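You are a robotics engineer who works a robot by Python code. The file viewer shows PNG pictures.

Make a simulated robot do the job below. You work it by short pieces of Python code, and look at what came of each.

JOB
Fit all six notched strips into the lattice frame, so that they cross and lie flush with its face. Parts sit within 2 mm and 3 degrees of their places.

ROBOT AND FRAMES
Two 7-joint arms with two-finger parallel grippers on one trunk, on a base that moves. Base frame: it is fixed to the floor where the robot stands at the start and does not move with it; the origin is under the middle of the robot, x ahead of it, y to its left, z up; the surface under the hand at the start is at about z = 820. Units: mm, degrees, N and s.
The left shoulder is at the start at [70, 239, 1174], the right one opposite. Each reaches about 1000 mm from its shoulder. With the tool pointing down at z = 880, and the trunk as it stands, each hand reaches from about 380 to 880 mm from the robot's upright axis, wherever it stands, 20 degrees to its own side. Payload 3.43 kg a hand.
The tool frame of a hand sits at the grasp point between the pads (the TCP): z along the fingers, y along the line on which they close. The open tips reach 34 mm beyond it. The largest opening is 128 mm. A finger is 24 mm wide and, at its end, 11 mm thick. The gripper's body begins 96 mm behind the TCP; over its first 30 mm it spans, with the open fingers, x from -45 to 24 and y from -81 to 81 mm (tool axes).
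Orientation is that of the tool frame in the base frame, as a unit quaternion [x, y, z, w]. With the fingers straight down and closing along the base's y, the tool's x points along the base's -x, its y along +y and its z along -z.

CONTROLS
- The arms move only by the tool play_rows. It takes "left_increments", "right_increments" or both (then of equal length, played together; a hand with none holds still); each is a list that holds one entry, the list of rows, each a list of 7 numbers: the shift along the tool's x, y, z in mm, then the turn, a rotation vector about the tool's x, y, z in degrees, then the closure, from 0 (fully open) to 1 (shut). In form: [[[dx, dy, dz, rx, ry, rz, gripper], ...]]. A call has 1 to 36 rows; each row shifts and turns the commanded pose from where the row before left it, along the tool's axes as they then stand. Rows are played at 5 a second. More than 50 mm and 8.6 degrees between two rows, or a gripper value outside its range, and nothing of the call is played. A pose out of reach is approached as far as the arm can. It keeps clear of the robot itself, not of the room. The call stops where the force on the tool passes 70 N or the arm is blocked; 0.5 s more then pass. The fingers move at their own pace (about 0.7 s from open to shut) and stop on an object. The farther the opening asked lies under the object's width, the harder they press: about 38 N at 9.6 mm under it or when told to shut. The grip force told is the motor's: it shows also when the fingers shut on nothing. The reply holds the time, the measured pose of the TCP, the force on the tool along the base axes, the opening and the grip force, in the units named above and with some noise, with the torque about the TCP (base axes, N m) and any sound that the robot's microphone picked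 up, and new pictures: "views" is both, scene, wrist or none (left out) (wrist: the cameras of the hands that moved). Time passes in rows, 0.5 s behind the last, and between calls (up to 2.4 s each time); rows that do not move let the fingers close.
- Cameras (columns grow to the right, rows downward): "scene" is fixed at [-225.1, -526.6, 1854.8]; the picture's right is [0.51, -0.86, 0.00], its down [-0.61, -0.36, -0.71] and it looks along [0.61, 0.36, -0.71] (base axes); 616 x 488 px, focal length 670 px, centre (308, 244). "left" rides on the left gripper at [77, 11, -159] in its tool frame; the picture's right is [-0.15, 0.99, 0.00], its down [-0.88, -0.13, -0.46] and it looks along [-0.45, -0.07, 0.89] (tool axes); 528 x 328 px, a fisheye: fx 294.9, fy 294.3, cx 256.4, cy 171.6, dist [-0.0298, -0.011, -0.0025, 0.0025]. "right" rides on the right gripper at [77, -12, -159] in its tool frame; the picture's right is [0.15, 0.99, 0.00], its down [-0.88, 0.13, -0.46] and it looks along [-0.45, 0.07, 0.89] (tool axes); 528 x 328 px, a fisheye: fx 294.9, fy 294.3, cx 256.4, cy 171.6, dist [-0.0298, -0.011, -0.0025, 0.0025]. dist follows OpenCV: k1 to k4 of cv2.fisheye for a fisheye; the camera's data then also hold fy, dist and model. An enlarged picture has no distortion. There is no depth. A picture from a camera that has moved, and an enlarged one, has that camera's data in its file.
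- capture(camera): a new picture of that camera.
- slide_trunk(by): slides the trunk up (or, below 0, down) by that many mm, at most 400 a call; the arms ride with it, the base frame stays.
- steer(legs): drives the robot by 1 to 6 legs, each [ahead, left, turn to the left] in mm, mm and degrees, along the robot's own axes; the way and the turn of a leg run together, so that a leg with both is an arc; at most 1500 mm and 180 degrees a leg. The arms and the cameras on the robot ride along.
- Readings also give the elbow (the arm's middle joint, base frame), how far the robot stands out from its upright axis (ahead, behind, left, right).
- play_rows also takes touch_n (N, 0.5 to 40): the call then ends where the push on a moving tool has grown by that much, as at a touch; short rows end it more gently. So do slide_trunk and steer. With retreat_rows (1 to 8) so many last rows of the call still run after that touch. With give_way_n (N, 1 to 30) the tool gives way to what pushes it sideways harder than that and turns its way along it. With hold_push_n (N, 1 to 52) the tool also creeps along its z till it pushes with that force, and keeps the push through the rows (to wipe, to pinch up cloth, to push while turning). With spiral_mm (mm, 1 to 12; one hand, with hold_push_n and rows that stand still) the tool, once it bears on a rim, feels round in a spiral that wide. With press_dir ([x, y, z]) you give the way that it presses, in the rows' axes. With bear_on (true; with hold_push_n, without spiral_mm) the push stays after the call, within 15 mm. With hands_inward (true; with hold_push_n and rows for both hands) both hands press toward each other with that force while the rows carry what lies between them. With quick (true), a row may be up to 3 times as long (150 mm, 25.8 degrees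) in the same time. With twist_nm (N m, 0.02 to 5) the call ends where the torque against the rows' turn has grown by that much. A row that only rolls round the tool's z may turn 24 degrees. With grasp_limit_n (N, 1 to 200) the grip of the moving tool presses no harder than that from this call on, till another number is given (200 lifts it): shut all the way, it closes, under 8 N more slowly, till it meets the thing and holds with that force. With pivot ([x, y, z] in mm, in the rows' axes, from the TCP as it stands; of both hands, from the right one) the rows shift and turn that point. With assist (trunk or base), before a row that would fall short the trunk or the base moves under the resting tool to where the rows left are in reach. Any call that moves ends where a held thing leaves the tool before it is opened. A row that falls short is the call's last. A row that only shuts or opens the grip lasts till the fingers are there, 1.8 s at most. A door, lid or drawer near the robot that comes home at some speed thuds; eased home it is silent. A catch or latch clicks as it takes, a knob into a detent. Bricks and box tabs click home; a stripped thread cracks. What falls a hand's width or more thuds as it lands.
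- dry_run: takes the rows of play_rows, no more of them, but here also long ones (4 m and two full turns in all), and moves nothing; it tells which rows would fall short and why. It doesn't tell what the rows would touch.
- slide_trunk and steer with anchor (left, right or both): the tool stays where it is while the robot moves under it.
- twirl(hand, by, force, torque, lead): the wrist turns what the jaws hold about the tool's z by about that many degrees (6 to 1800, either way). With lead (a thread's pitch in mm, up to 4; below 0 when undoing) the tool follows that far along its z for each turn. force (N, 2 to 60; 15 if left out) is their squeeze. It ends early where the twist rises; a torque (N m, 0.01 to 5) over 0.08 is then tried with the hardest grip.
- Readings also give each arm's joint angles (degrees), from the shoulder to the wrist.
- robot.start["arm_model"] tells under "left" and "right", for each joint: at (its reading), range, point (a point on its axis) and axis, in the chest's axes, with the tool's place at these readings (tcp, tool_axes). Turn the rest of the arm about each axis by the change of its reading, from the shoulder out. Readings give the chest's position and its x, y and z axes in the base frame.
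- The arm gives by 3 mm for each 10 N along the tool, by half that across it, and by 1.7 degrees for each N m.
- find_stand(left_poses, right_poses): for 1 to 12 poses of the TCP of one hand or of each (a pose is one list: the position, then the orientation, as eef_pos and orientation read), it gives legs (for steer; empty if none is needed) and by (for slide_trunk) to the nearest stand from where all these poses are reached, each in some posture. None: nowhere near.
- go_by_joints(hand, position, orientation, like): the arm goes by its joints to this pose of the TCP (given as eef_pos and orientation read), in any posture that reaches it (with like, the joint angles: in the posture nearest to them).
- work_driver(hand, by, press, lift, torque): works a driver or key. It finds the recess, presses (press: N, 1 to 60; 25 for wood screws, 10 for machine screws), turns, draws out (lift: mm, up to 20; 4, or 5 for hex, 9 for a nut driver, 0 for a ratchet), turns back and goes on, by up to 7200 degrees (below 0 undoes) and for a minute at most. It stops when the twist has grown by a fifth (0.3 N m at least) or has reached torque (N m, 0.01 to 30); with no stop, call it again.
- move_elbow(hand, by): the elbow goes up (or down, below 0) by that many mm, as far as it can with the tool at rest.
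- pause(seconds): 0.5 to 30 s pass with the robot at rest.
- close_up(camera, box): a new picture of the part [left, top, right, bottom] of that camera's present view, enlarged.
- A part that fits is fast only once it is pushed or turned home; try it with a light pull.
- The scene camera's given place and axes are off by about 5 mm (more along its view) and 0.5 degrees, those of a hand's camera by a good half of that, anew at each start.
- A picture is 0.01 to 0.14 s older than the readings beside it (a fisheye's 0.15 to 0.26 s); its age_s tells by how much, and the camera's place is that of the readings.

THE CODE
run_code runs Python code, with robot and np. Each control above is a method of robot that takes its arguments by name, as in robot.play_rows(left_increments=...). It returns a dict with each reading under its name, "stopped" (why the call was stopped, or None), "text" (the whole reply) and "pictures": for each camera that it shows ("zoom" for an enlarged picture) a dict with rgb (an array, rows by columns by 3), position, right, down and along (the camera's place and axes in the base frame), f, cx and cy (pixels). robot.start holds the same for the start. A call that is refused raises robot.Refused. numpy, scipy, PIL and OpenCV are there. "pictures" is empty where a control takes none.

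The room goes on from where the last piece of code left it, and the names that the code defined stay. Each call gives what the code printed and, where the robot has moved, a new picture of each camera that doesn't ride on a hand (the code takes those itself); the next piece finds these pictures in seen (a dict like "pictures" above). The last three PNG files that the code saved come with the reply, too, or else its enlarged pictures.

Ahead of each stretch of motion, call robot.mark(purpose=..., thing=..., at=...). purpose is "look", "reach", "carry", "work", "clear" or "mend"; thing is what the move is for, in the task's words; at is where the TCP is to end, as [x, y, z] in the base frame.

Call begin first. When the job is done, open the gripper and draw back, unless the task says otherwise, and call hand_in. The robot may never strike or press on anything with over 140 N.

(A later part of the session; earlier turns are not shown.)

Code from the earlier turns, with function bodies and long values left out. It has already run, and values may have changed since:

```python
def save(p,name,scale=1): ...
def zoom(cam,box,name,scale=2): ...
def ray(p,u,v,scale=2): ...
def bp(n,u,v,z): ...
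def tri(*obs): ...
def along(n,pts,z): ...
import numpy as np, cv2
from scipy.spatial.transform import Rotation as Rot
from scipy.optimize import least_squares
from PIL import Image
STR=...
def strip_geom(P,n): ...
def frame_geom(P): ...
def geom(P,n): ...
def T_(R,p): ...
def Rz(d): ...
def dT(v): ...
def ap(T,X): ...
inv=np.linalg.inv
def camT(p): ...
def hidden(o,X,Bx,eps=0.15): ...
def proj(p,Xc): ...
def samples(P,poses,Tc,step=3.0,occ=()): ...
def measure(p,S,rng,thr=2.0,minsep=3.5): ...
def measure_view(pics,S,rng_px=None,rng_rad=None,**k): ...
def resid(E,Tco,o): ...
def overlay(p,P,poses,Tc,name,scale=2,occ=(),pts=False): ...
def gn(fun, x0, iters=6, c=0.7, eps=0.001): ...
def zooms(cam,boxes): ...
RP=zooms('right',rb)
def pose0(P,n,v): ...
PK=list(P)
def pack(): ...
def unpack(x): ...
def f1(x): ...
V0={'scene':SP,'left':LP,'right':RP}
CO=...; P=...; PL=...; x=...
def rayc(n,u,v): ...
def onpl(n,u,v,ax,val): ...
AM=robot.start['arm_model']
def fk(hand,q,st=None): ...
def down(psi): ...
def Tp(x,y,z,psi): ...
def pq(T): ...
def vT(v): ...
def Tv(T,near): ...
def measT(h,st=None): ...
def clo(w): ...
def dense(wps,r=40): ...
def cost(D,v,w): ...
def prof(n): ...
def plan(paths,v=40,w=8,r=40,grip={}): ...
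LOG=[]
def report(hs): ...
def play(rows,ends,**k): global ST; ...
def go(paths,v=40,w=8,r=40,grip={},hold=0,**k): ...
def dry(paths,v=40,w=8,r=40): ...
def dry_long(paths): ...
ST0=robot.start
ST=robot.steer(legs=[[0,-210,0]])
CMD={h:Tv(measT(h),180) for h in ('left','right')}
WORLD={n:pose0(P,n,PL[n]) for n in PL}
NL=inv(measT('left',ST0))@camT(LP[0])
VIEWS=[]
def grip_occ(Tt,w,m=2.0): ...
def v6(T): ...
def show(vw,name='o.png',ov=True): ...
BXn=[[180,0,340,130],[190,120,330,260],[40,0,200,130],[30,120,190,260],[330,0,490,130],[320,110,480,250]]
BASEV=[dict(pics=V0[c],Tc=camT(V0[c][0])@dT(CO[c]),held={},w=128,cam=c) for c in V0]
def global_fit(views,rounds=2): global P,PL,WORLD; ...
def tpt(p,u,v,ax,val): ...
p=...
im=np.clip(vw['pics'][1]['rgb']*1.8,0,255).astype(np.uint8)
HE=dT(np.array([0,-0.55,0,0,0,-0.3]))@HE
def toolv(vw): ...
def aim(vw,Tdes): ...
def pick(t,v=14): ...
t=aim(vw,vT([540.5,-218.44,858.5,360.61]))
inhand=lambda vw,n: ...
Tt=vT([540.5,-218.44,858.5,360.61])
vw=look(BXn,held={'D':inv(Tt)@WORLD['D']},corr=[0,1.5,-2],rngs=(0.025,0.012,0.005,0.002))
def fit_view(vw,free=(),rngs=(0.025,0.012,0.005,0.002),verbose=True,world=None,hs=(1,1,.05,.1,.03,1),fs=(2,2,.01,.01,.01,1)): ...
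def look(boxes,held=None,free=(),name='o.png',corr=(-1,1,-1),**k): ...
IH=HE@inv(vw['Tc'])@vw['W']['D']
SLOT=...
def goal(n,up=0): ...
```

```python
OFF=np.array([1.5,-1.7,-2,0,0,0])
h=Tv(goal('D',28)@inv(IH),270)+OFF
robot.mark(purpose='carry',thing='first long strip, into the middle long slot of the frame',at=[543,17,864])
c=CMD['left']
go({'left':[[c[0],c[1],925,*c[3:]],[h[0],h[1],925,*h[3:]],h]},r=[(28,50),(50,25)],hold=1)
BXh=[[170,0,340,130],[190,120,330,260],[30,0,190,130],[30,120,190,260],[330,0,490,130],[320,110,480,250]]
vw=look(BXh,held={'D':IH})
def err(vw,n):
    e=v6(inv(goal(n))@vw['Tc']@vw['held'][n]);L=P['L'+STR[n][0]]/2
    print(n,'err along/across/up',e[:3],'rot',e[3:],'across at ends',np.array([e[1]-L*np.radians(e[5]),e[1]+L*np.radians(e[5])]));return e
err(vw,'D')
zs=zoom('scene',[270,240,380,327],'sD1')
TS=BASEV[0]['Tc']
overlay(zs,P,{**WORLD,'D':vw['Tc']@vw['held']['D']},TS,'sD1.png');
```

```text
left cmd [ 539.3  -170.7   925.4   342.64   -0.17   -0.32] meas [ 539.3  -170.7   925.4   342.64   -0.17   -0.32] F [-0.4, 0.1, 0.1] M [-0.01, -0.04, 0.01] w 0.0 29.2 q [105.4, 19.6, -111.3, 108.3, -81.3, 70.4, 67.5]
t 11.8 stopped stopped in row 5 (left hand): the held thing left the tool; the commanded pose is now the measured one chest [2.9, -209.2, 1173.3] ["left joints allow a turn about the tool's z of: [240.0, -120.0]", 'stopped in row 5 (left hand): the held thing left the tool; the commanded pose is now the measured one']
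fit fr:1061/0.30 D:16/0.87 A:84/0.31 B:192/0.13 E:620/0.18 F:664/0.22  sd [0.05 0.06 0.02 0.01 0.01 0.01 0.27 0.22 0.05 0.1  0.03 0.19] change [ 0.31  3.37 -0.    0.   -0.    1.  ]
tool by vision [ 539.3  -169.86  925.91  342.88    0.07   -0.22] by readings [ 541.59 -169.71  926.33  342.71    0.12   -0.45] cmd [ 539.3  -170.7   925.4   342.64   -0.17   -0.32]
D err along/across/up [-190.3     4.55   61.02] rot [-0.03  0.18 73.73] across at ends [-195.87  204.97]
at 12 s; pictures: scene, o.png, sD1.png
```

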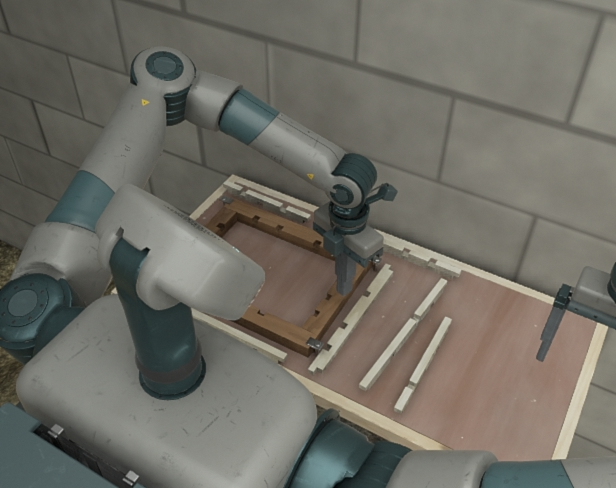

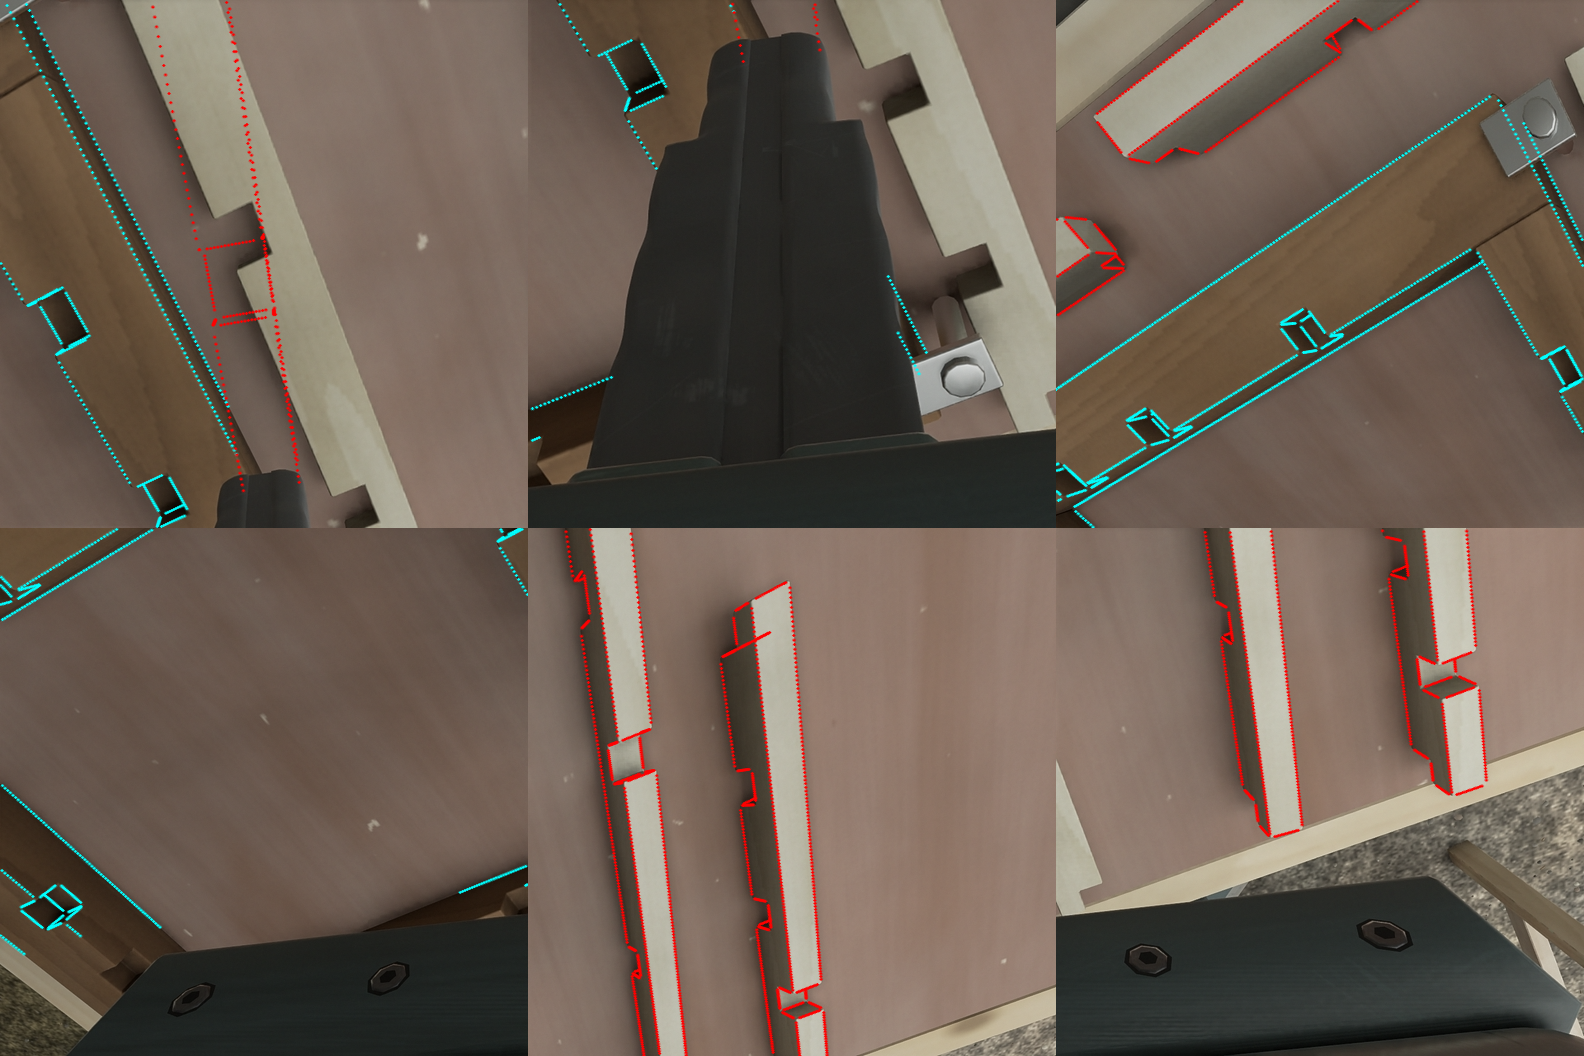

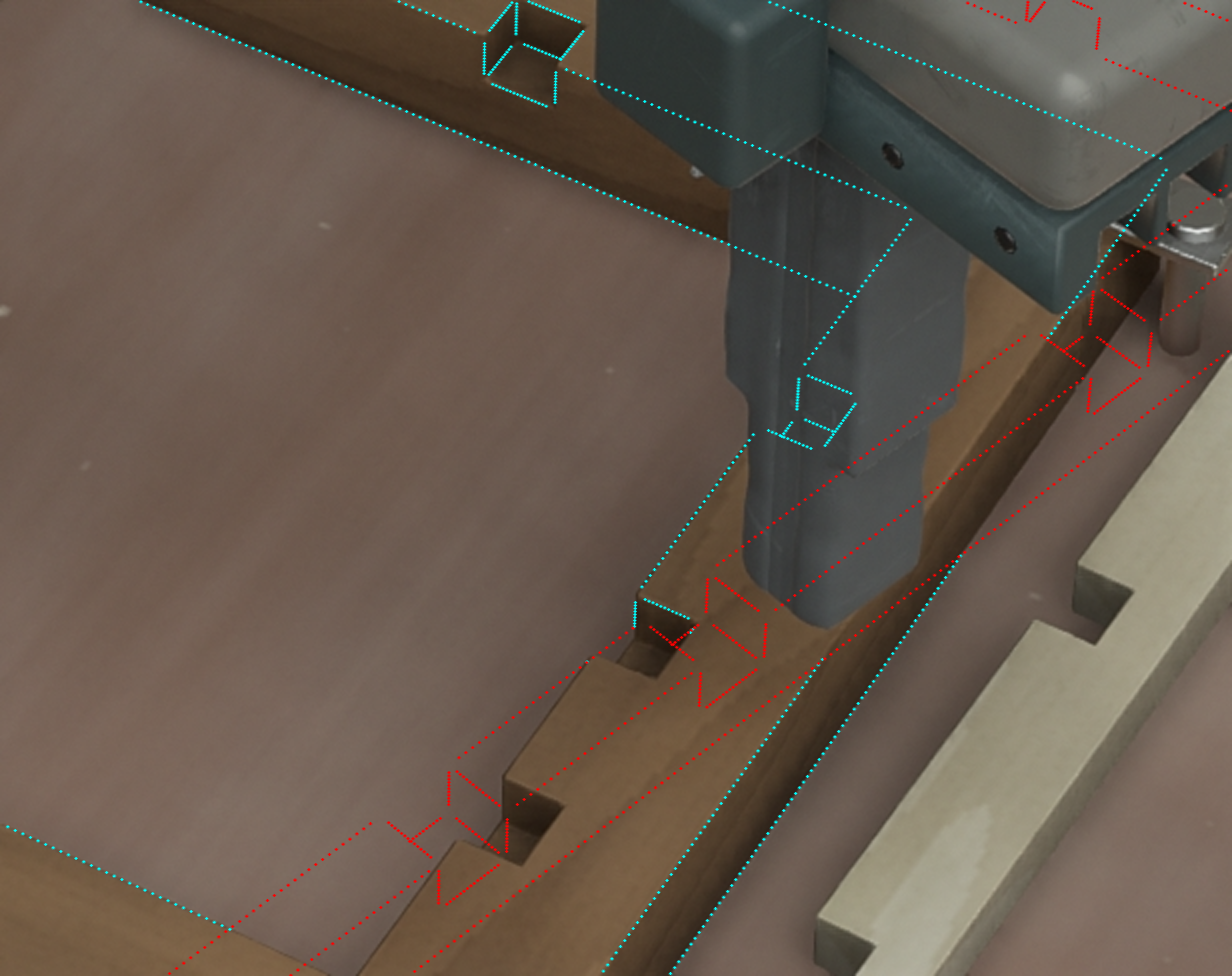

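```python
print(ST['text'])
sv=CMD['left'].copy();CMD['left']=c.copy()
rows,tr=plan({'left':[[c[0],c[1],925,*c[3:]],[h[0],h[1],925,*h[3:]],h]},r=[(28,50),(50,25)]);print(np.array(rows['left'])[:6],tr['left'][:6]);CMD['left']=sv
vw['held']={};W0={n:T for n,T in WORLD.items() if n!='D'};fit_view(vw,world=W0,rngs=(0.005,0.002))
def wpt(p,Tc,u,v,z):
    d=Tc[:3,:3]@np.array([(u+.5-p['cx'])/p['f'],(v+.5-p['cy'])/p['f'],1]);o=Tc[:3,3];return o+d*(z-o[2])/d[2]
zt=P['z0']+P['w']
a=wpt(vw['pics'][0],vw['Tc'],215,217,zt);b=wpt(vw['pics'][1],vw['Tc'],416,256,zt);print(a,b,np.linalg.norm(a-b))
ex=(b-a)/np.linalg.norm(b-a);ez=np.array([ex[1],-ex[0],0]);ez*=np.sign(ez[1]);ey=np.cross(ez,ex)
WORLD['D']=T_(np.stack([ex,ey,ez],1),a-ex*(P['y0']-P['nw']/2)-[0,0,P['w']/2])
fit_view(vw,free=['D'],fs=(2,.05,2,.1,1,.1),rngs=(0.005,0.003,0.002));WORLD['D']=vw['W']['D'];print(WORLD['D'],np.degrees(np.arctan2(WORLD['D'][1,0],WORLD['D'][0,0])))
zs=zoom('scene',[280,250,460,393],'sD1');overlay(zs,P,WORLD,TS,'sD1.png');
```

```text
time_s: 11.8
left_eef_pos: [539.3, -170.7, 925.4]
left_orientation: [0.989, -0.151, 0.003, 0.001]
left_ft_force: [-0.4, 0.1, 0.1]
left_wrist_torque: [-0.01, -0.04, 0.01]
left_width: 0.0
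left_grip_force: 29.2
left_joint angles: [105.4, 19.6, -111.3, 108.3, -81.3, 70.4, 67.5]
left_elbow: [474.2, 148.8, 1271.3]
right_eef_pos: [452.3, -607.2, 1084.0]
right_orientation: [0.002, 1.0, 0.001, -0.001]
right_ft_force: [-0.1, 0.5, -0.1]
right_wrist_torque: [-0.04, 0.02, -0.03]
right_width: 127.9
right_grip_force: 0.0
right_joint angles: [-21.0, 121.8, 26.6, 121.9, -63.4, 76.5, -138.1]
right_elbow: [181.4, -804.0, 1384.1]
left joints allow a turn about the tool's z of: [240.0, -120.0]
trunk travel left (down, up): [-654.0, 286.0]
robot x, y, heading: [5.1, -207.9, -0.1]
stands out: [634.0, 299.0, 426.0, 686.0]
chest position: [2.9, -209.2, 1173.3]
chest axes: [[1.0, -0.0022, -0.0036], [0.0022, 1.0, 0.0014], [0.0036, -0.0014, 1.0]]
stopped in row 5 (left hand): the held thing left the tool; the commanded pose is now the measured one
[[  0.03  -0.    -7.57  -0.     0.    -0.     1.  ]
 [  0.09  -0.01 -22.7   -0.     0.    -0.     1.  ]
 [  0.4  -11.06 -29.98  -0.    -0.     4.23   1.  ]
 [ -0.93 -19.72  -6.56  -0.01  -0.     7.57   1.  ]
 [ -3.54 -19.42  -1.3   -0.01  -0.     7.57   1.  ]
 [ -6.07 -18.78   0.01  -0.01   0.     7.57   1.  ]] [[ 541.57 -219.98  864.44  360.72    0.04   -0.23]
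 [ 541.57 -219.98  887.14  360.72    0.04   -0.23]
 [ 541.71 -208.94  917.12  356.49    0.03   -0.22]
 [ 541.96 -189.2   923.69  348.92    0.03   -0.22]
 [ 542.21 -169.46  925.    341.36    0.02   -0.22]
 [ 542.46 -149.72  925.    333.79    0.02   -0.22]]
fit fr:1089/0.29 A:84/0.31 B:192/0.13 E:620/0.17 F:664/0.22  sd [0.05 0.06 0.02 0.01 0.01 0.01] change []
[ 610.62 -186.53  833.13] [ 455.86 -181.84  833.13] 154.8338054263347
fit fr:1088/0.29 D:371/0.35 A:84/0.31 B:192/0.13 E:620/0.17 F:664/0.22  sd [0.05 0.06 0.02 0.01 0.01 0.01 0.06 0.05 0.03 0.1  0.02 0.07] change [ 0.19  0.01  0.1  -0.    0.17 -0.01]
[[  -1.     -0.      0.03  542.77]
 [   0.03   -0.      1.   -184.38]
 [  -0.      1.      0.    826.38]
 [   0.      0.      0.      1.  ]] 178.43470091171025
at 12 s; pictures: sD1.png
```

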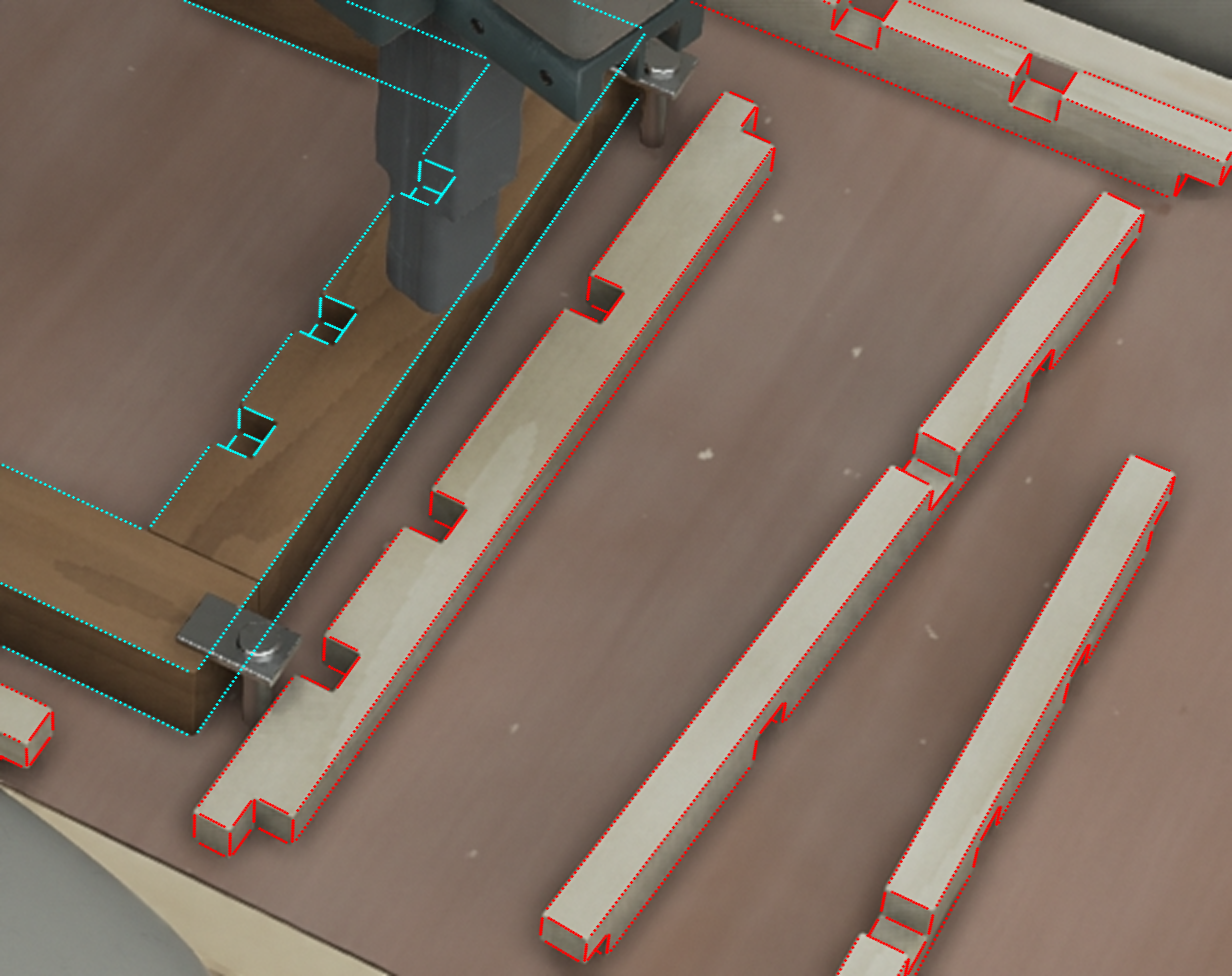

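```python
CMD['right']=Tv(measT('right'),180)
print('plate',wpt(zs,TS,(300+.5)/2-.5,(640+.5)/2-.5,851),wpt(zs,TS,(270+.5)/2-.5,(676+.5)/2-.5,851),wpt(zs,TS,(696+.5)/2-.5,(62+.5)/2-.5,851))
for yy in (-300,-250,-197):
    dry_long({'right':[[580,yy,920,178],[580,yy,856,178]],'left':[[540,60,1000,358]]*2})
def ik(hand,T,q0,wq=0.02):
    rg=np.array(AM[hand]['range']);q0=np.clip(q0,rg[:,0]+1,rg[:,1]-1)
    def f(q):
        e=v6(inv(T)@fk(hand,q)[0]);return np.concatenate([e[:3],e[3:]*5,(q-q0)*wq])
    s=least_squares(f,q0,bounds=(rg[:,0],rg[:,1]));return s.x,np.abs(s.fun[:6]).max()
qr=np.array(ST['right_joint angles'])
rs=np.random.RandomState(0);rg=np.array(AM['right']['range'])
Tg=vT([570,-260,960,178.4]);sols=[]
for i in range(60):
    q,e=ik('right',Tg,rs.uniform(rg[:,0],rg[:,1]))
    if e<0.5: sols.append(q)
for q in sorted(sols,key=lambda q:q[0]):
    pth=np.array([fk('right',qr+(q-qr)*t)[0][:3,3] for t in np.linspace(0,1,21)])
    print(q.round(0),'elbow',fk('right',q)[1][3].round(0),'min',pth.min(0).round(0),'max',pth.max(0).round(0))
```

```text
plate [ 438.49 -183.32  851.  ] [ 424.02 -182.15  851.  ] [ 688.35 -181.99  851.  ]
right hand would fall short: row 1, 2 (row 1: joint 1, 2 at its end (1 is at the shoulder); short by 84.0 mm and 0.0 degrees; another posture of the arm reaches the last pose; with assist the robot looks for a place from which the rows are in reach)
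right hand would fall short: row 1, 2 (row 1: joint 1, 2 at its end (1 is at the shoulder); short by 129.0 mm and 0.0 degrees; the last pose is in reach with the trunk moved by -50.0 mm; with assist the robot looks for a place from which the rows are in reach)
right hand would fall short: row 1, 2 (row 1: joint 1, 2 at its end (1 is at the shoulder); short by 175.0 mm and 1.0 degrees; the last pose is in reach with the trunk moved by 250.0 mm; with assist the robot looks for a place from which the rows are in reach)
[  72.   18.  -62.  102.   77. -115.   78.] elbow [ 469. -553. 1060.] min [ 447. -685.  937.] max [ 760. -260. 1220.]
[  72.   18.  -62.  102.   77. -115.   78.] elbow [ 469. -553. 1060.] min [ 447. -685.  937.] max [ 760. -260. 1220.]
[  72.   18.  -62.  102.   77. -115.   78.] elbow [ 469. -553. 1060.] min [ 447. -685.  937.] max [ 760. -260. 1220.]
[  72.   18.  -62.  102.   77. -115.   78.] elbow [ 469. -553. 1060.] min [ 447. -685.  937.] max [ 760. -260. 1220.]
[  72.   18.  -62.  102.   77. -115.   78.] elbow [ 469. -553. 1060.] min [ 447. -685.  937.] max [ 760. -260. 1220.]
[  72.   18.  -62.  102.   77. -115.   78.] elbow [ 469. -553. 1060.] min [ 447. -685.  937.] max [ 760. -260. 1220.]
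[  72.   18.  -62.  102. -103.  115. -102.] elbow [ 469. -553. 1060.] min [ 422. -705.  883.] max [ 570. -260. 1086.]
[  72.   18.  -62.  102. -103.  115. -102.] elbow [ 469. -553. 1060.] min [ 422. -705.  883.] max [ 570. -260. 1086.]
[  72.   18.  -62.  102. -103.  115. -102.] elbow [ 469. -553. 1060.] min [ 422. -705.  883.] max [ 570. -260. 1086.]
[  72.   18.  -62.  102. -103.  115. -102.] elbow [ 469. -553. 1060.] min [ 422. -705.  883.] max [ 570. -260. 1086.]
[  82.   22.  -75.  102.  -95.  103. -100.] elbow [ 475. -576. 1122.] min [ 425. -697.  896.] max [ 570. -260. 1086.]
[  83.   22.  -77.  102.   86. -102.   81.] elbow [ 475. -578. 1130.] min [ 447. -646.  949.] max [ 760. -260. 1207.]
[ 86.  22. -81. 102.  88. -98.  81.] elbow [ 476. -582. 1151.] min [ 447. -636.  951.] max [ 759. -260. 1204.]
[ 88.  23. -84. 102.  89. -96.  81.] elbow [ 476. -583. 1161.] min [ 447. -631.  952.] max [ 758. -260. 1202.]
[ 96.  23. -94. 102. -85.  87. -99.] elbow [ 474. -584. 1211.] min [ 428. -686.  912.] max [ 570. -260. 1086.]
[ 96.  23. -95. 102. -85.  86. -99.] elbow [ 474. -583. 1215.] min [ 428. -685.  913.] max [ 570. -260. 1086.]
[  99.   22.  -98.  102.  -83.   83. -100.] elbow [ 472. -582. 1230.] min [ 428. -684.  915.] max [ 570. -260. 1086.]
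[ 102.   22. -102.  102.  -81.   80. -100.] elbow [ 470. -579. 1249.] min [ 429. -682.  918.] max [ 570. -260. 1086.]
[ 113.   18. -119.  102.  -71.   66. -104.] elbow [ 457. -552. 1324.] min [ 431. -671.  930.] max [ 570. -252. 1086.]
[ 116.   16. -123.  102.  -68.   62. -106.] elbow [ 452. -540. 1343.] min [ 431. -668.  934.] max [ 570. -244. 1086.]
[ 130.    2. -147.  102.  -41.   42. -124.] elbow [ 412. -445. 1431.] min [ 429. -648.  930.] max [ 570. -179. 1086.]
[ 131.    2. -147.  102.  -41.   42. -124.] elbow [ 412. -444. 1432.] min [ 429. -648.  930.] max [ 570. -179. 1086.]
at 12 s; pictures: scene
```

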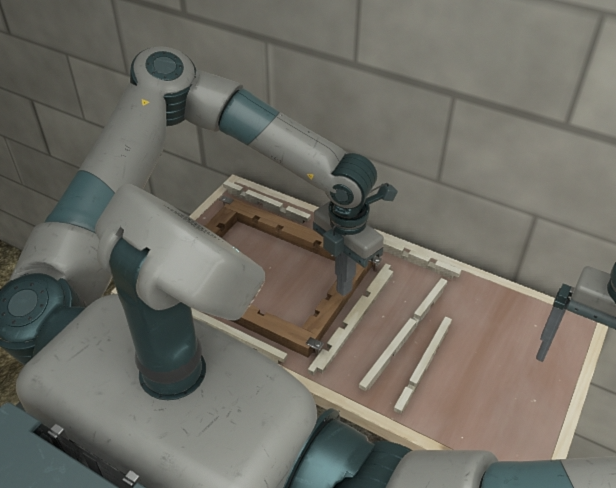

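```python
s45=np.sqrt(.5);nrm=np.array([0,s45,s45])
TH=T_(Rot.from_rotvec([-np.pi/4,0,0]).as_matrix()@Rz(180),[540,-200,950]);print(TH)
IHL=T_(np.diag([-1.,1,-1]),[0,0,11.5])
Lh=Tv(TH@inv(IHL),360);Lw=Lh.copy();Lw[:3]+=nrm*200;print(Lh,Lw)
dry_long({'left':[Lw,Lh,[543,-90,930,330,-20,0],[543,17,915,270],[543,17,860,270]]})
robot.mark(purpose='mend',thing='fallen long strip: left hand makes room and gets ready to take it over',at=[float(v) for v in Lw[:3]])
go({'left':[Lw]},grip={'left':clo(38)})
Tg=vT([575,-230,975,178.4]);q,e=ik('right',Tg,np.array([102,22,-102,100,-81,80,-100.]))
pth=np.array([fk('right',qr+(q-qr)*t)[0][:3,3] for t in np.linspace(0,1,21)]);print(q,e,pth.min(0),pth.max(0))
```

```text
[[  -1.     -0.      0.    540.  ]
 [   0.     -0.71    0.71 -200.  ]
 [  -0.      0.71    0.71  950.  ]
 [   0.      0.      0.      1.  ]]
[ 540.   -191.87  958.13  360.    -45.      0.  ] [ 540.    -50.45 1099.55  360.    -45.      0.  ]
every row is in reach
left cmd [ 540.    -50.45 1099.55  360.    -45.     -0.  ] meas [ 541.    -48.7  1101.4   360.25  -45.18   -0.45] F [0.7, 0.3, -0.3] M [0.02, -0.01, 0.0] w 38.0 0.0 q [103.3, 57.7, -92.0, 112.8, -52.5, 59.0, 49.4]
t 14.1 stopped None chest [3.2, -207.3, 1172.6] ["left joints allow a turn about the tool's z of: [230.0, -160.0]"]
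[ 102.41   18.29 -101.17   98.82  -79.31   81.14  -99.98] 0.0002755456655796999 [ 431.97 -680.24  923.76] [ 575.  -230.  1086.1]
at 14 s; pictures: scene
```

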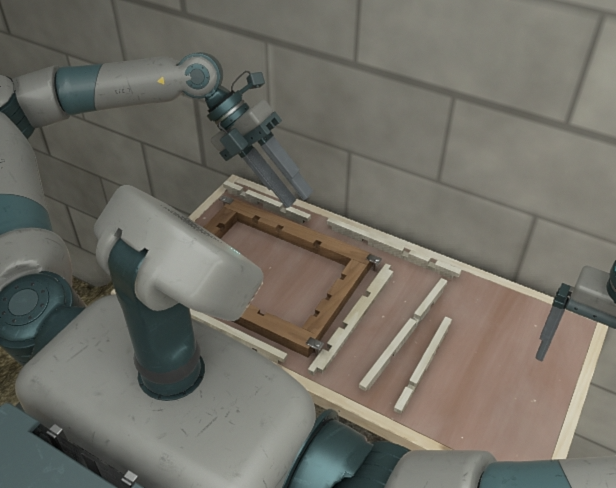

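```python
Tg=vT([575,-245,1000,178.4]);q,e=ik('right',Tg,np.array([104,22,-104,100,-81,80,-100.]))
TT=[fk('right',qr+(q-qr)*t)[0] for t in np.linspace(0,1,41)]
pts=np.array([ap(T,np.array([[x,y,z] for x in(-45,24) for y in (-81,81) for z in (-130,34)]+[[110,0,-160]],float)) for T in TT]).reshape(-1,3);print(q,pts.min(0),pts.max(0))
assert pts[:,2].min()>865 and pts[:,1].max()<-120
robot.mark(purpose='mend',thing='fallen long strip: right hand picks it up',at=[581,-197,856])
x=pq(Tg)
ST=robot.go_by_joints(hand='right',position=x[:3],orientation=x[3:],like=[float(v) for v in q]);LOG.append(ST)
CMD['right']=np.array([575,-245,1000,178.4,0,0]);report(['right','left'])
```

```text
[ 105.34   20.1  -101.43   99.55  -76.64   81.78 -101.48] [ 314.53 -807.77  854.89] [ 635.99 -163.36 1245.79]
Traceback (most recent call last):
  File "code24", line 5, in <module>
    assert pts[:,2].min()>865 and pts[:,1].max()<-120
           ^^^^^^^^^^^^^^^^^^^^^^^^^^^^^^^^^^^^^^^^^^
AssertionError
at 14 s; pictures: none, as the robot has not moved
```

```python
print(pts[pts[:,2].argmin()])
gv=[570,-255,1050,178.4]
Tg=vT(gv);q,e=ik('right',Tg,np.array([110,22,-104,100,-75,80,-100.]))
TT=[fk('right',qr+(q-qr)*t)[0] for t in np.linspace(0,1,41)]
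pts=np.array([ap(T,np.array([[x,y,-130] for x in(-45,24) for y in (-81,81)]+[[x,y,34] for x in(-12,12) for y in (-76,76)]+[[110,0,-160]],float)) for T in TT]).reshape(-1,3);print(q,pts.min(0),pts.max(0),pts[pts[:,2].argmin()])
assert pts[:,2].min()>875 and pts[:,1].max()<-130
robot.mark(purpose='mend',thing='fallen long strip: right hand picks it up',at=[581,-197,856])
x=pq(Tg)
ST=robot.go_by_joints(hand='right',position=x[:3],orientation=x[3:],like=[float(v) for v in q]);LOG.append(ST)
CMD['right']=np.array(gv+[0,0]);report(['right','left'])
```

```text
[ 524.25 -541.74  854.89]
[ 111.32   21.17 -102.03   99.58  -70.95   82.97 -103.38] [ 312.77 -805.73  895.07] [ 632.49 -173.36 1245.79] [ 485.49 -565.    895.07]
Traceback (most recent call last):
  File "code25", line 10, in <module>
    ST=robot.go_by_joints(hand='right',position=x[:3],orientation=x[3:],like=[float(v) for v in q]);LOG.append(ST)
Refused: it found no way there; nothing moved
at 14 s; pictures: scene
```

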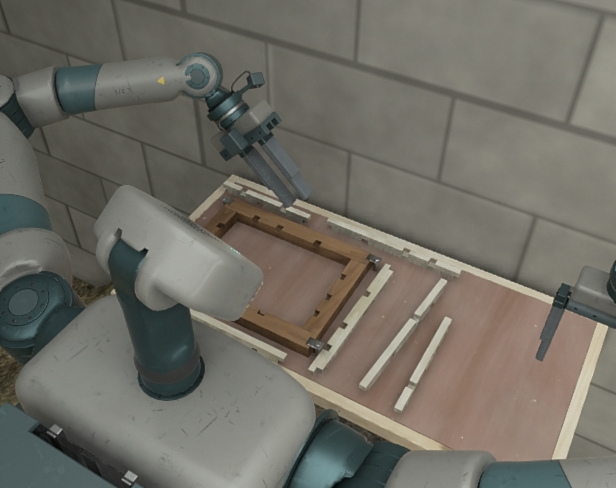

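```python
HP=np.array([[x,y,-130] for x in(-45,24) for y in (-81,81)]+[[x,y,34] for x in(-12,12) for y in (-76,76)]+[[110,0,-160]],float)
def evalq(q):
    TT=[fk('right',qr+(q-qr)*t)[0] for t in np.linspace(0,1,15)];p=np.array([T[:3,3] for T in TT])
    a,b=p[0],p[-1];d=b-a;t=np.clip((p-a)@d/(d@d),0,1);dev=np.linalg.norm(p-a-t[:,None]*d,axis=1).max()
    pts=np.concatenate([ap(T,HP) for T in TT])
    return min(a[2],b[2])-p[:,2].min(),dev,pts[:,2].min(),pts[:,0].max(),pts[:,1].max()
res=[]
for X in (480,560,640):
  for Y in (-550,-420,-280):
    for Zz in (960,1020,1100):
      for psi in (178,90,-2):
        for j3 in (-100,-130):
          q,e=ik('right',vT([X,Y,Zz,psi]),np.array([104-(j3+100)*.7,30,j3,100,-75,75,-100.+178-psi]))
          if e<.5: res.append(([X,Y,Zz,psi],q,evalq(q)))
res.sort(key=lambda r:max((r[2][0]-50),(r[2][1]-200)/2,(870-r[2][2])))
for r in res[:16]: print(r[0],r[1].round(0),np.round(r[2]))
```

```text
[480, -280, 960, 90] [ 118.   22. -121.  120.  -75.   61.   -2.] [   5.  100.  903.  580. -170.]
[480, -550, 960, 90] [ 106.   64. -107.  124.  -85.   85.  -32.] [  19.  127.  902.  561. -440.]
[480, -420, 960, 90] [ 106.   47. -106.  126.  -84.   80.  -13.] [  21.  116.  898.  562. -310.]
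[480, -280, 960, 90] [ 105.   27. -104.  120.  -82.   77.    1.] [  19.  113.  896.  580. -170.]
[480, -420, 960, 90] [ 122.   41. -128.  126.  -78.   64.  -15.] [  18.  106.  894.  562. -310.]
[480, -280, 960, -2] [ 118.   22. -121.  120.  -75.   61.   90.] [   5.  100.  891.  590. -179.]
[480, -550, 960, -2] [ 106.   64. -107.  124.  -85.   85.   60.] [  19.  127.  889.  590. -467.]
[480, -280, 1020, -2] [ 124.   23. -118.  119.  -67.   65.   85.] [  32.   84.  933.  591. -183.]
[480, -280, 1020, 178] [ 124.   23. -118.  119.  -67.   65.  -95.] [  32.   84.  912.  559. -184.]
[480, -280, 1020, 90] [ 124.   23. -118.  119.  -67.   65.   -7.] [  32.   84.  929.  586. -170.]
[480, -550, 960, 178] [ 106.   64. -107.  124.  -85.   85. -120.] [  19.  127.  888.  528. -468.]
[480, -550, 960, 90] [ 127.   58. -134.  124.  -80.   70.  -34.] [  29.  117.  887.  561. -440.]
[560, -550, 960, 90] [ 105.   57. -107.  109.  -84.   83.  -40.] [  33.  138.  886.  641. -440.]
[560, -280, 960, 90] [ 115.   20. -121.  106.  -71.   65.  -15.] [  26.  117.  885.  641. -170.]
[560, -420, 960, 90] [ 105.   42. -106.  111.  -82.   80.  -24.] [  35.  129.  883.  641. -310.]
[480, -550, 1020, -2] [ 111.   64. -102.  122.  -79.   91.   59.] [  37.  117.  930.  590. -467.]
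at 14 s; pictures: none, as the robot has not moved
```

```python
gv=[480,-280,1020,178.4]
Tg=vT(gv);q,e=ik('right',Tg,np.array([124.,23,-118,119,-67,65,-95]));print(q,evalq(q))
robot.mark(purpose='mend',thing='fallen long strip: right hand picks it up',at=[581,-197,856])
x=pq(Tg)
ST=robot.go_by_joints(hand='right',position=x[:3],orientation=x[3:],like=[float(v) for v in q]);LOG.append(ST)
CMD['right']=np.array(gv+[0,0]);report(['right','left'])
Rpick=vT([*ap(WORLD['D'],np.array([-38.,0,-P['h']/2]))[:2],P['z0']+34+2.5,178.43]);print(Tv(Rpick,180))
IHR=inv(Rpick)@WORLD['D'];Rh=Tv(TH@inv(IHR),180);print(Rh)
pk=Tv(Rpick,180);up=pk+[0,0,40,0,0,0]
dry_long({'right':[up,pk,up,Rh,Rh],'left':[Lw,Lw,Lw,Lw,Lh]})
```

```text
[ 123.86   22.7  -117.89  119.05  -67.04   64.9   -95.09] (np.float64(31.326712889580108), np.float64(84.14723724878809), np.float64(912.2271119911433), np.float64(558.485062493458), np.float64(-182.64236049380486))
Traceback (most recent call last):
  File "code27", line 6, in <module>
    ST=robot.go_by_joints(hand='right',position=x[:3],orientation=x[3:],like=[float(v) for v in q]);LOG.append(ST)
Refused: it found no way there; nothing moved
at 14 s; pictures: scene
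```

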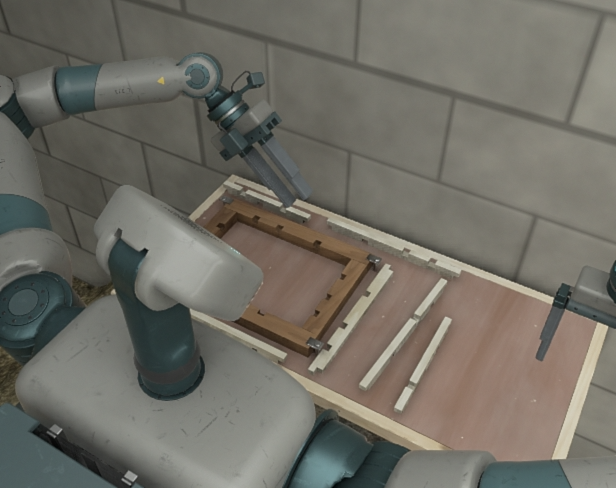

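```python
cands=[]
for gv in ([480,-420,1000,178.4],[480,-520,1000,178.4],[440,-350,1000,178.4],[440,-450,1000,178.4],[480,-350,1000,140],[440,-560,1000,160]):
    for j3 in (-100,-125):
        q,e=ik('right',vT(gv),np.array([104-(j3+100)*.7,40,j3,115,-75,75,-100.]));ev=evalq(q)
        if e<.5 and ev[2]>885: cands.append((gv,q,ev))
ok=False
for gv,q,ev in cands:
    x=pq(vT(gv))
    try:
        ST=robot.go_by_joints(hand='right',position=x[:3],orientation=x[3:],like=[float(v) for v in q]);LOG.append(ST)
        CMD['right']=np.array(gv+[0,0],float);report(['right','left']);ok=True;break
    except robot.Refused as ex: print(gv,q.round(0),np.round(ev),ex)
```

```text
right cmd [ 480.  -420.  1000.   178.4    0.     0. ] meas [ 480.5  -418.7  1000.3   178.17    0.      0.  ] F [-0.6, -1.1, 0.1] M [0.0, 0.01, 0.0] w 127.9 0.1 q [106.6, 47.3, -99.7, 126.3, -79.7, 85.6, -100.8]
left cmd [ 540.    -50.45 1099.55  360.    -45.     -0.  ] meas [ 541.    -48.2  1101.    360.12  -45.03   -0.05] F [-0.2, 0.5, 0.0] M [0.03, -0.03, -0.01] w 38.0 0.1 q [102.8, 57.7, -91.5, 113.0, -52.8, 59.1, 49.5]
t 21.3 stopped None chest [4.5, -205.7, 1173.8] []
at 21 s; pictures: scene
```

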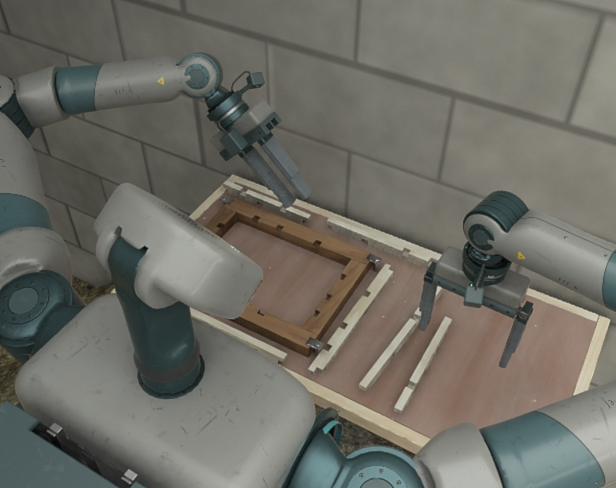

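```python
NR=inv(measT('right',ST0))@camT(RP[0]);NR[:3,3]=[77.2,-11.6,-158.8]
NN={'left':NL,'right':NR};HEs={'left':HE,'right':NR@dT(CO['right'])}
def occs(vw):
    c=vw['cam'];o=list(vw.get('occ',()))
    if c!='scene': o+=grip_occ(vw['Tc']@inv(HEs[c]),vw['w'])
    return o
def grip_occ(Tt,w,m=2.0):
    return [(Tt,np.array([[[-12-m,w/2-1,-96],[12+m,w/2+12+m,34+m]],[[-12-m,-w/2-12-m,-96],[12+m,-w/2+1,34+m]],[[-45,-70,-140],[24+m,70,-96+m]],[[-12-m,-w/2-17-m,-96],[12+m,-w/2+1,-8]],[[-12-m,w/2-1,-96],[12+m,w/2+17+m,-8]]],float))]
def fit_view(vw,free=(),rngs=(0.025,0.012,0.005,0.002),verbose=True,world=None,hs=(1,1,.05,.1,.03,1),fs=(2,2,.01,.01,.01,1)):
    W=dict(world or WORLD);held=vw['held']
    for n in held: W.pop(n,None)
    names=list(held)+list(free);acc=np.zeros(6+6*len(names))
    sg=np.concatenate([[3,3,3,1,1,1] if vw['cam']!='scene' else [.01,.01,.01,.002,.002,.002]]+[hs]*len(held)+[fs]*len(free))
    for rg in rngs:
        Tc=vw['Tc'];poses={**W,**{n:Tc@held[n] for n in held}}
        ob=measure_view(vw['pics'],samples(P,poses,Tc,step=2.0,occ=occs(vw)),rng_rad=rg)
        G={n:geom(P,n)[0] for n in poses}
        def f(x):
            Ti=inv(Tc@dT(x[:6]));r=[]
            for n,o in ob.items():
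                d=dT(x[6+6*names.index(n):12+6*names.index(n)]) if n in names else np.eye(4)
                r.append(resid(G[n],(held[n] if n in held else Ti@W[n])@d,o))
            return np.concatenate(r),(x+acc)/sg
        x,sd,r=gn(f,np.zeros(6+6*len(names)));acc+=x
        vw['Tc']=Tc@dT(x[:6])
        for i,n in enumerate(names):
            if n in held: held[n]=held[n]@dT(x[6+6*i:12+6*i])
            else: W[n]=W[n]@dT(x[6+6*i:12+6*i])
    vw.update(ob=ob,W=W,sd=sd,acc=acc)
    if verbose:
        i=0;s=''
        for n,o in ob.items():
            k=len(o['ei'])
            if k: s+=f'{n}:{k}/{np.median(np.abs(r[i:i+k])):.2f} '
            i+=k
        print('fit',s,'sd',sd,'change',acc[6:])
    return vw
def show(vw,name='o.png',ov=True):
    poses={**vw['W'],**{n:vw['Tc']@T for n,T in vw['held'].items()}}
    ims=[overlay(p,P,poses,vw['Tc'],None,scale=1,occ=occs(vw)) if ov else p['rgb'] for p in vw['pics']]
    nc=3 if len(ims)>4 else 2
    while len(ims)%nc: ims.append(ims[0]*0)
    Image.fromarray(np.vstack([np.hstack(ims[i:i+nc]) for i in range(0,len(ims),nc)])).save(name)
def look(boxes,held=None,free=(),name='o.png',corr=(-1,0.5,-1),hand='left',occ=(),**k):
    pics=zooms(hand,boxes);Tm=camT(pics[0])@inv(NN[hand])
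    Tc=Tm@HEs[hand];Tc[:3,3]+=corr
    vw=dict(cam=hand,occ=occ,pics=pics,Tm=Tm,Tc=Tc,w=ST[hand+'_width'],held={n:inv(HEs[hand])@T for n,T in (held or {}).items()},cmd=CMD[hand].copy(),st=ST)
    fit_view(vw,free,**k);VIEWS.append(vw);show(vw,name)
    print('tool by vision',toolv(vw),'by readings',Tv(Tm,CMD[hand][3]),'cmd',CMD[hand])
    return vw
def toolT(vw): return vw['Tc']@inv(HEs[vw['cam']])
def toolv(vw): return Tv(toolT(vw),CMD[vw['cam']][3])
def aim(vw,Tdes):
    hd=vw['cam'];d=Tv(Tdes,CMD[hd][3])-toolv(vw);print('delta',d);return CMD[hd]+d
def pick(t,v=14,hand='left',**k):
    rows,tr=plan({hand:t},v=v,r=10);rows[hand]+=[[0,0,0,0,0,0,rows[hand][-1][6]],[0,0,0,0,0,0,1.0]]
    return play(rows,{hand:tr[hand][-1]},**k)
Rpick=vT([*ap(WORLD['D'],np.array([-38.,0,-P['h']/2]))[:2],P['z0']+34+2.5,178.43]);pk=Tv(Rpick,180);print(pk)
IHR=inv(Rpick)@WORLD['D'];Rh=Tv(TH@inv(IHR),180);print(Rh)
up=pk+[0,-1.5,36,0,0,0]
dry_long({'right':[up,pk,up,Rh,Rh],'left':[Lw,Lw,Lw,Lw,Lh]})
go({'right':[up+[0,0,35,0,0,0],up]},r=[(80,30)],grip={'right':clo(35)})
BXr=[[170,0,340,130],[190,120,330,260],[30,0,190,130],[30,110,190,250],[330,0,490,130],[330,120,490,260]]
vr=look(BXr,hand='right')
```

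```text
[ 580.44 -197.    856.09  178.43    0.      0.  ]
[ 578.01 -229.19  962.82  180.     45.      0.01]
every row is in reach
right cmd [ 580.44 -198.5   892.09  178.43    0.      0.  ] meas [ 579.7  -199.7   892.    178.28   -0.11    0.23] F [0.1, -0.4, -0.4] M [-0.02, 0.01, 0.0] w 34.4 0.1 q [94.5, 14.0, -102.7, 95.8, -86.8, 78.1, -97.4]
t 24.4 stopped None chest [5.7, -205.7, 1172.6] ["right joints allow a turn about the tool's z of: [270.0, -70.0]"]
fit fr:1075/0.33 D:154/0.23 E:585/0.26 F:446/0.18 A:78/0.14  sd [0.05 0.08 0.03 0.02 0.01 0.01] change []
tool by vision [ 582.23 -198.68  892.73  178.4    -0.25    0.2 ] by readings [ 581.94 -197.91  891.    178.44   -0.18    0.2 ] cmd [ 580.44 -198.5   892.09  178.43    0.      0.  ]
at 24 s; pictures: scene, o.png
```

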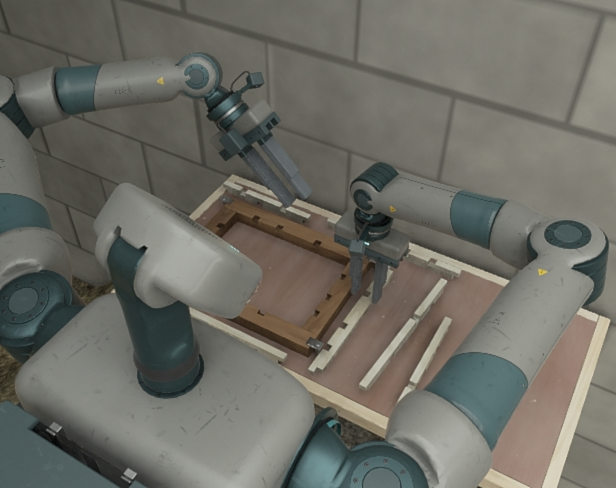

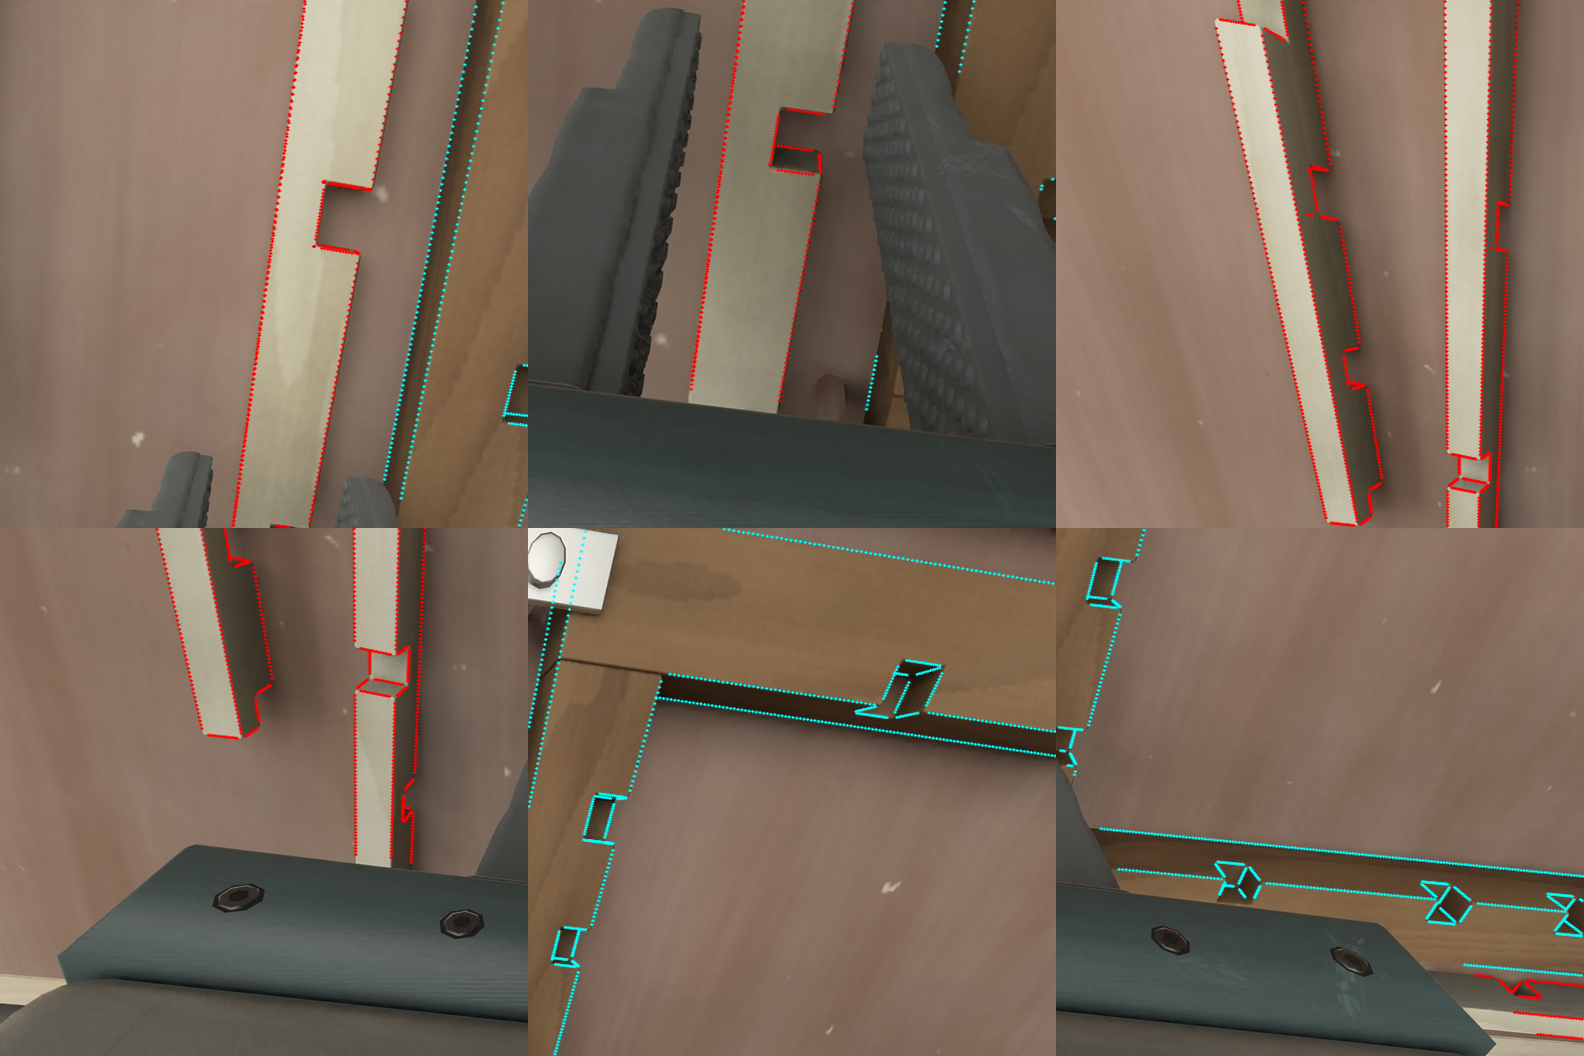

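```python
def tpt(p,u,v,ax,val,hand='left'):
    H_=HEs[hand];d=H_[:3,:3]@np.array([(u+.5-p['cx'])/p['f'],(v+.5-p['cy'])/p['f'],1]);o=H_[:3,3];return o+d*(val-o[ax])/d[ax]
p=vr['pics'][1]
for u,v in [(53,87),(480,147),(171,14),(357,43)]: print(tpt(p,u,v,0,12,'right'))
for p,u,v in [(vr['pics'][3],193,317),(vr['pics'][5],325,396)]: print(tpt(p,u,v,2,-96,'right'))
for p,u,v in [(vr['pics'][3],238,370),(vr['pics'][3],461,395),(vr['pics'][5],115,412),(vr['pics'][5],295,433)]: print(tpt(p,u,v,0,24,'right'))
print('left');v1=VIEWS[1]
for u,v in [(14,163),(460,104),(139,53),(339,24)]: print(tpt(v1['pics'][1],u,v,0,12))
for p,u,v in [(v1['pics'][3],191,470),(v1['pics'][3],388,450),(v1['pics'][5],91,431),(v1['pics'][5],327,406)]: print(tpt(p,u,v,0,24))
zs=zoom('scene',[320,240,420,319],'sD1')
def drawtool(p,Tc,Tt,w,name):
    im=cv2.resize(p['rgb'],None,fx=2,fy=2,interpolation=cv2.INTER_CUBIC)
    for s in (-1,1):
        X=np.array([[12,s*w/2,-10],[12,s*w/2,34],[-12,s*w/2,34],[-12,s*w/2,-10]],float)
        uv=(proj(p,ap(inv(Tc)@Tt,X))+.5)*2-.5;cv2.polylines(im,[(uv*16).astype(np.int32)],False,(255,255,0),1,cv2.LINE_AA,4)
    Image.fromarray(im).save(name)
drawtool(zs,TS,toolT(vr),34.4,'sD1.png')
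```

```text
[ 12.   -34.45  -3.2 ]
[12.   35.47 -3.87]
[ 12.   -18.44  42.34]
[12.   19.17 40.77]
[ 26.05 -63.08 -96.  ]
[ 25.47  63.49 -96.  ]
[  24.    -54.85 -101.83]
[  24.    -29.9  -101.83]
[  24.     30.77 -102.21]
[  24.     55.31 -102.37]
left
[ 12.   -34.92  -9.88]
[12.   34.57 -9.68]
[ 12.   -19.24  34.54]
[12.   19.57 35.49]
[  24.    -53.38 -105.47]
[  24.    -29.33 -105.61]
[  24.     29.02 -105.51]
[  24.     53.11 -105.51]
at 24 s; pictures: sD1.png
```

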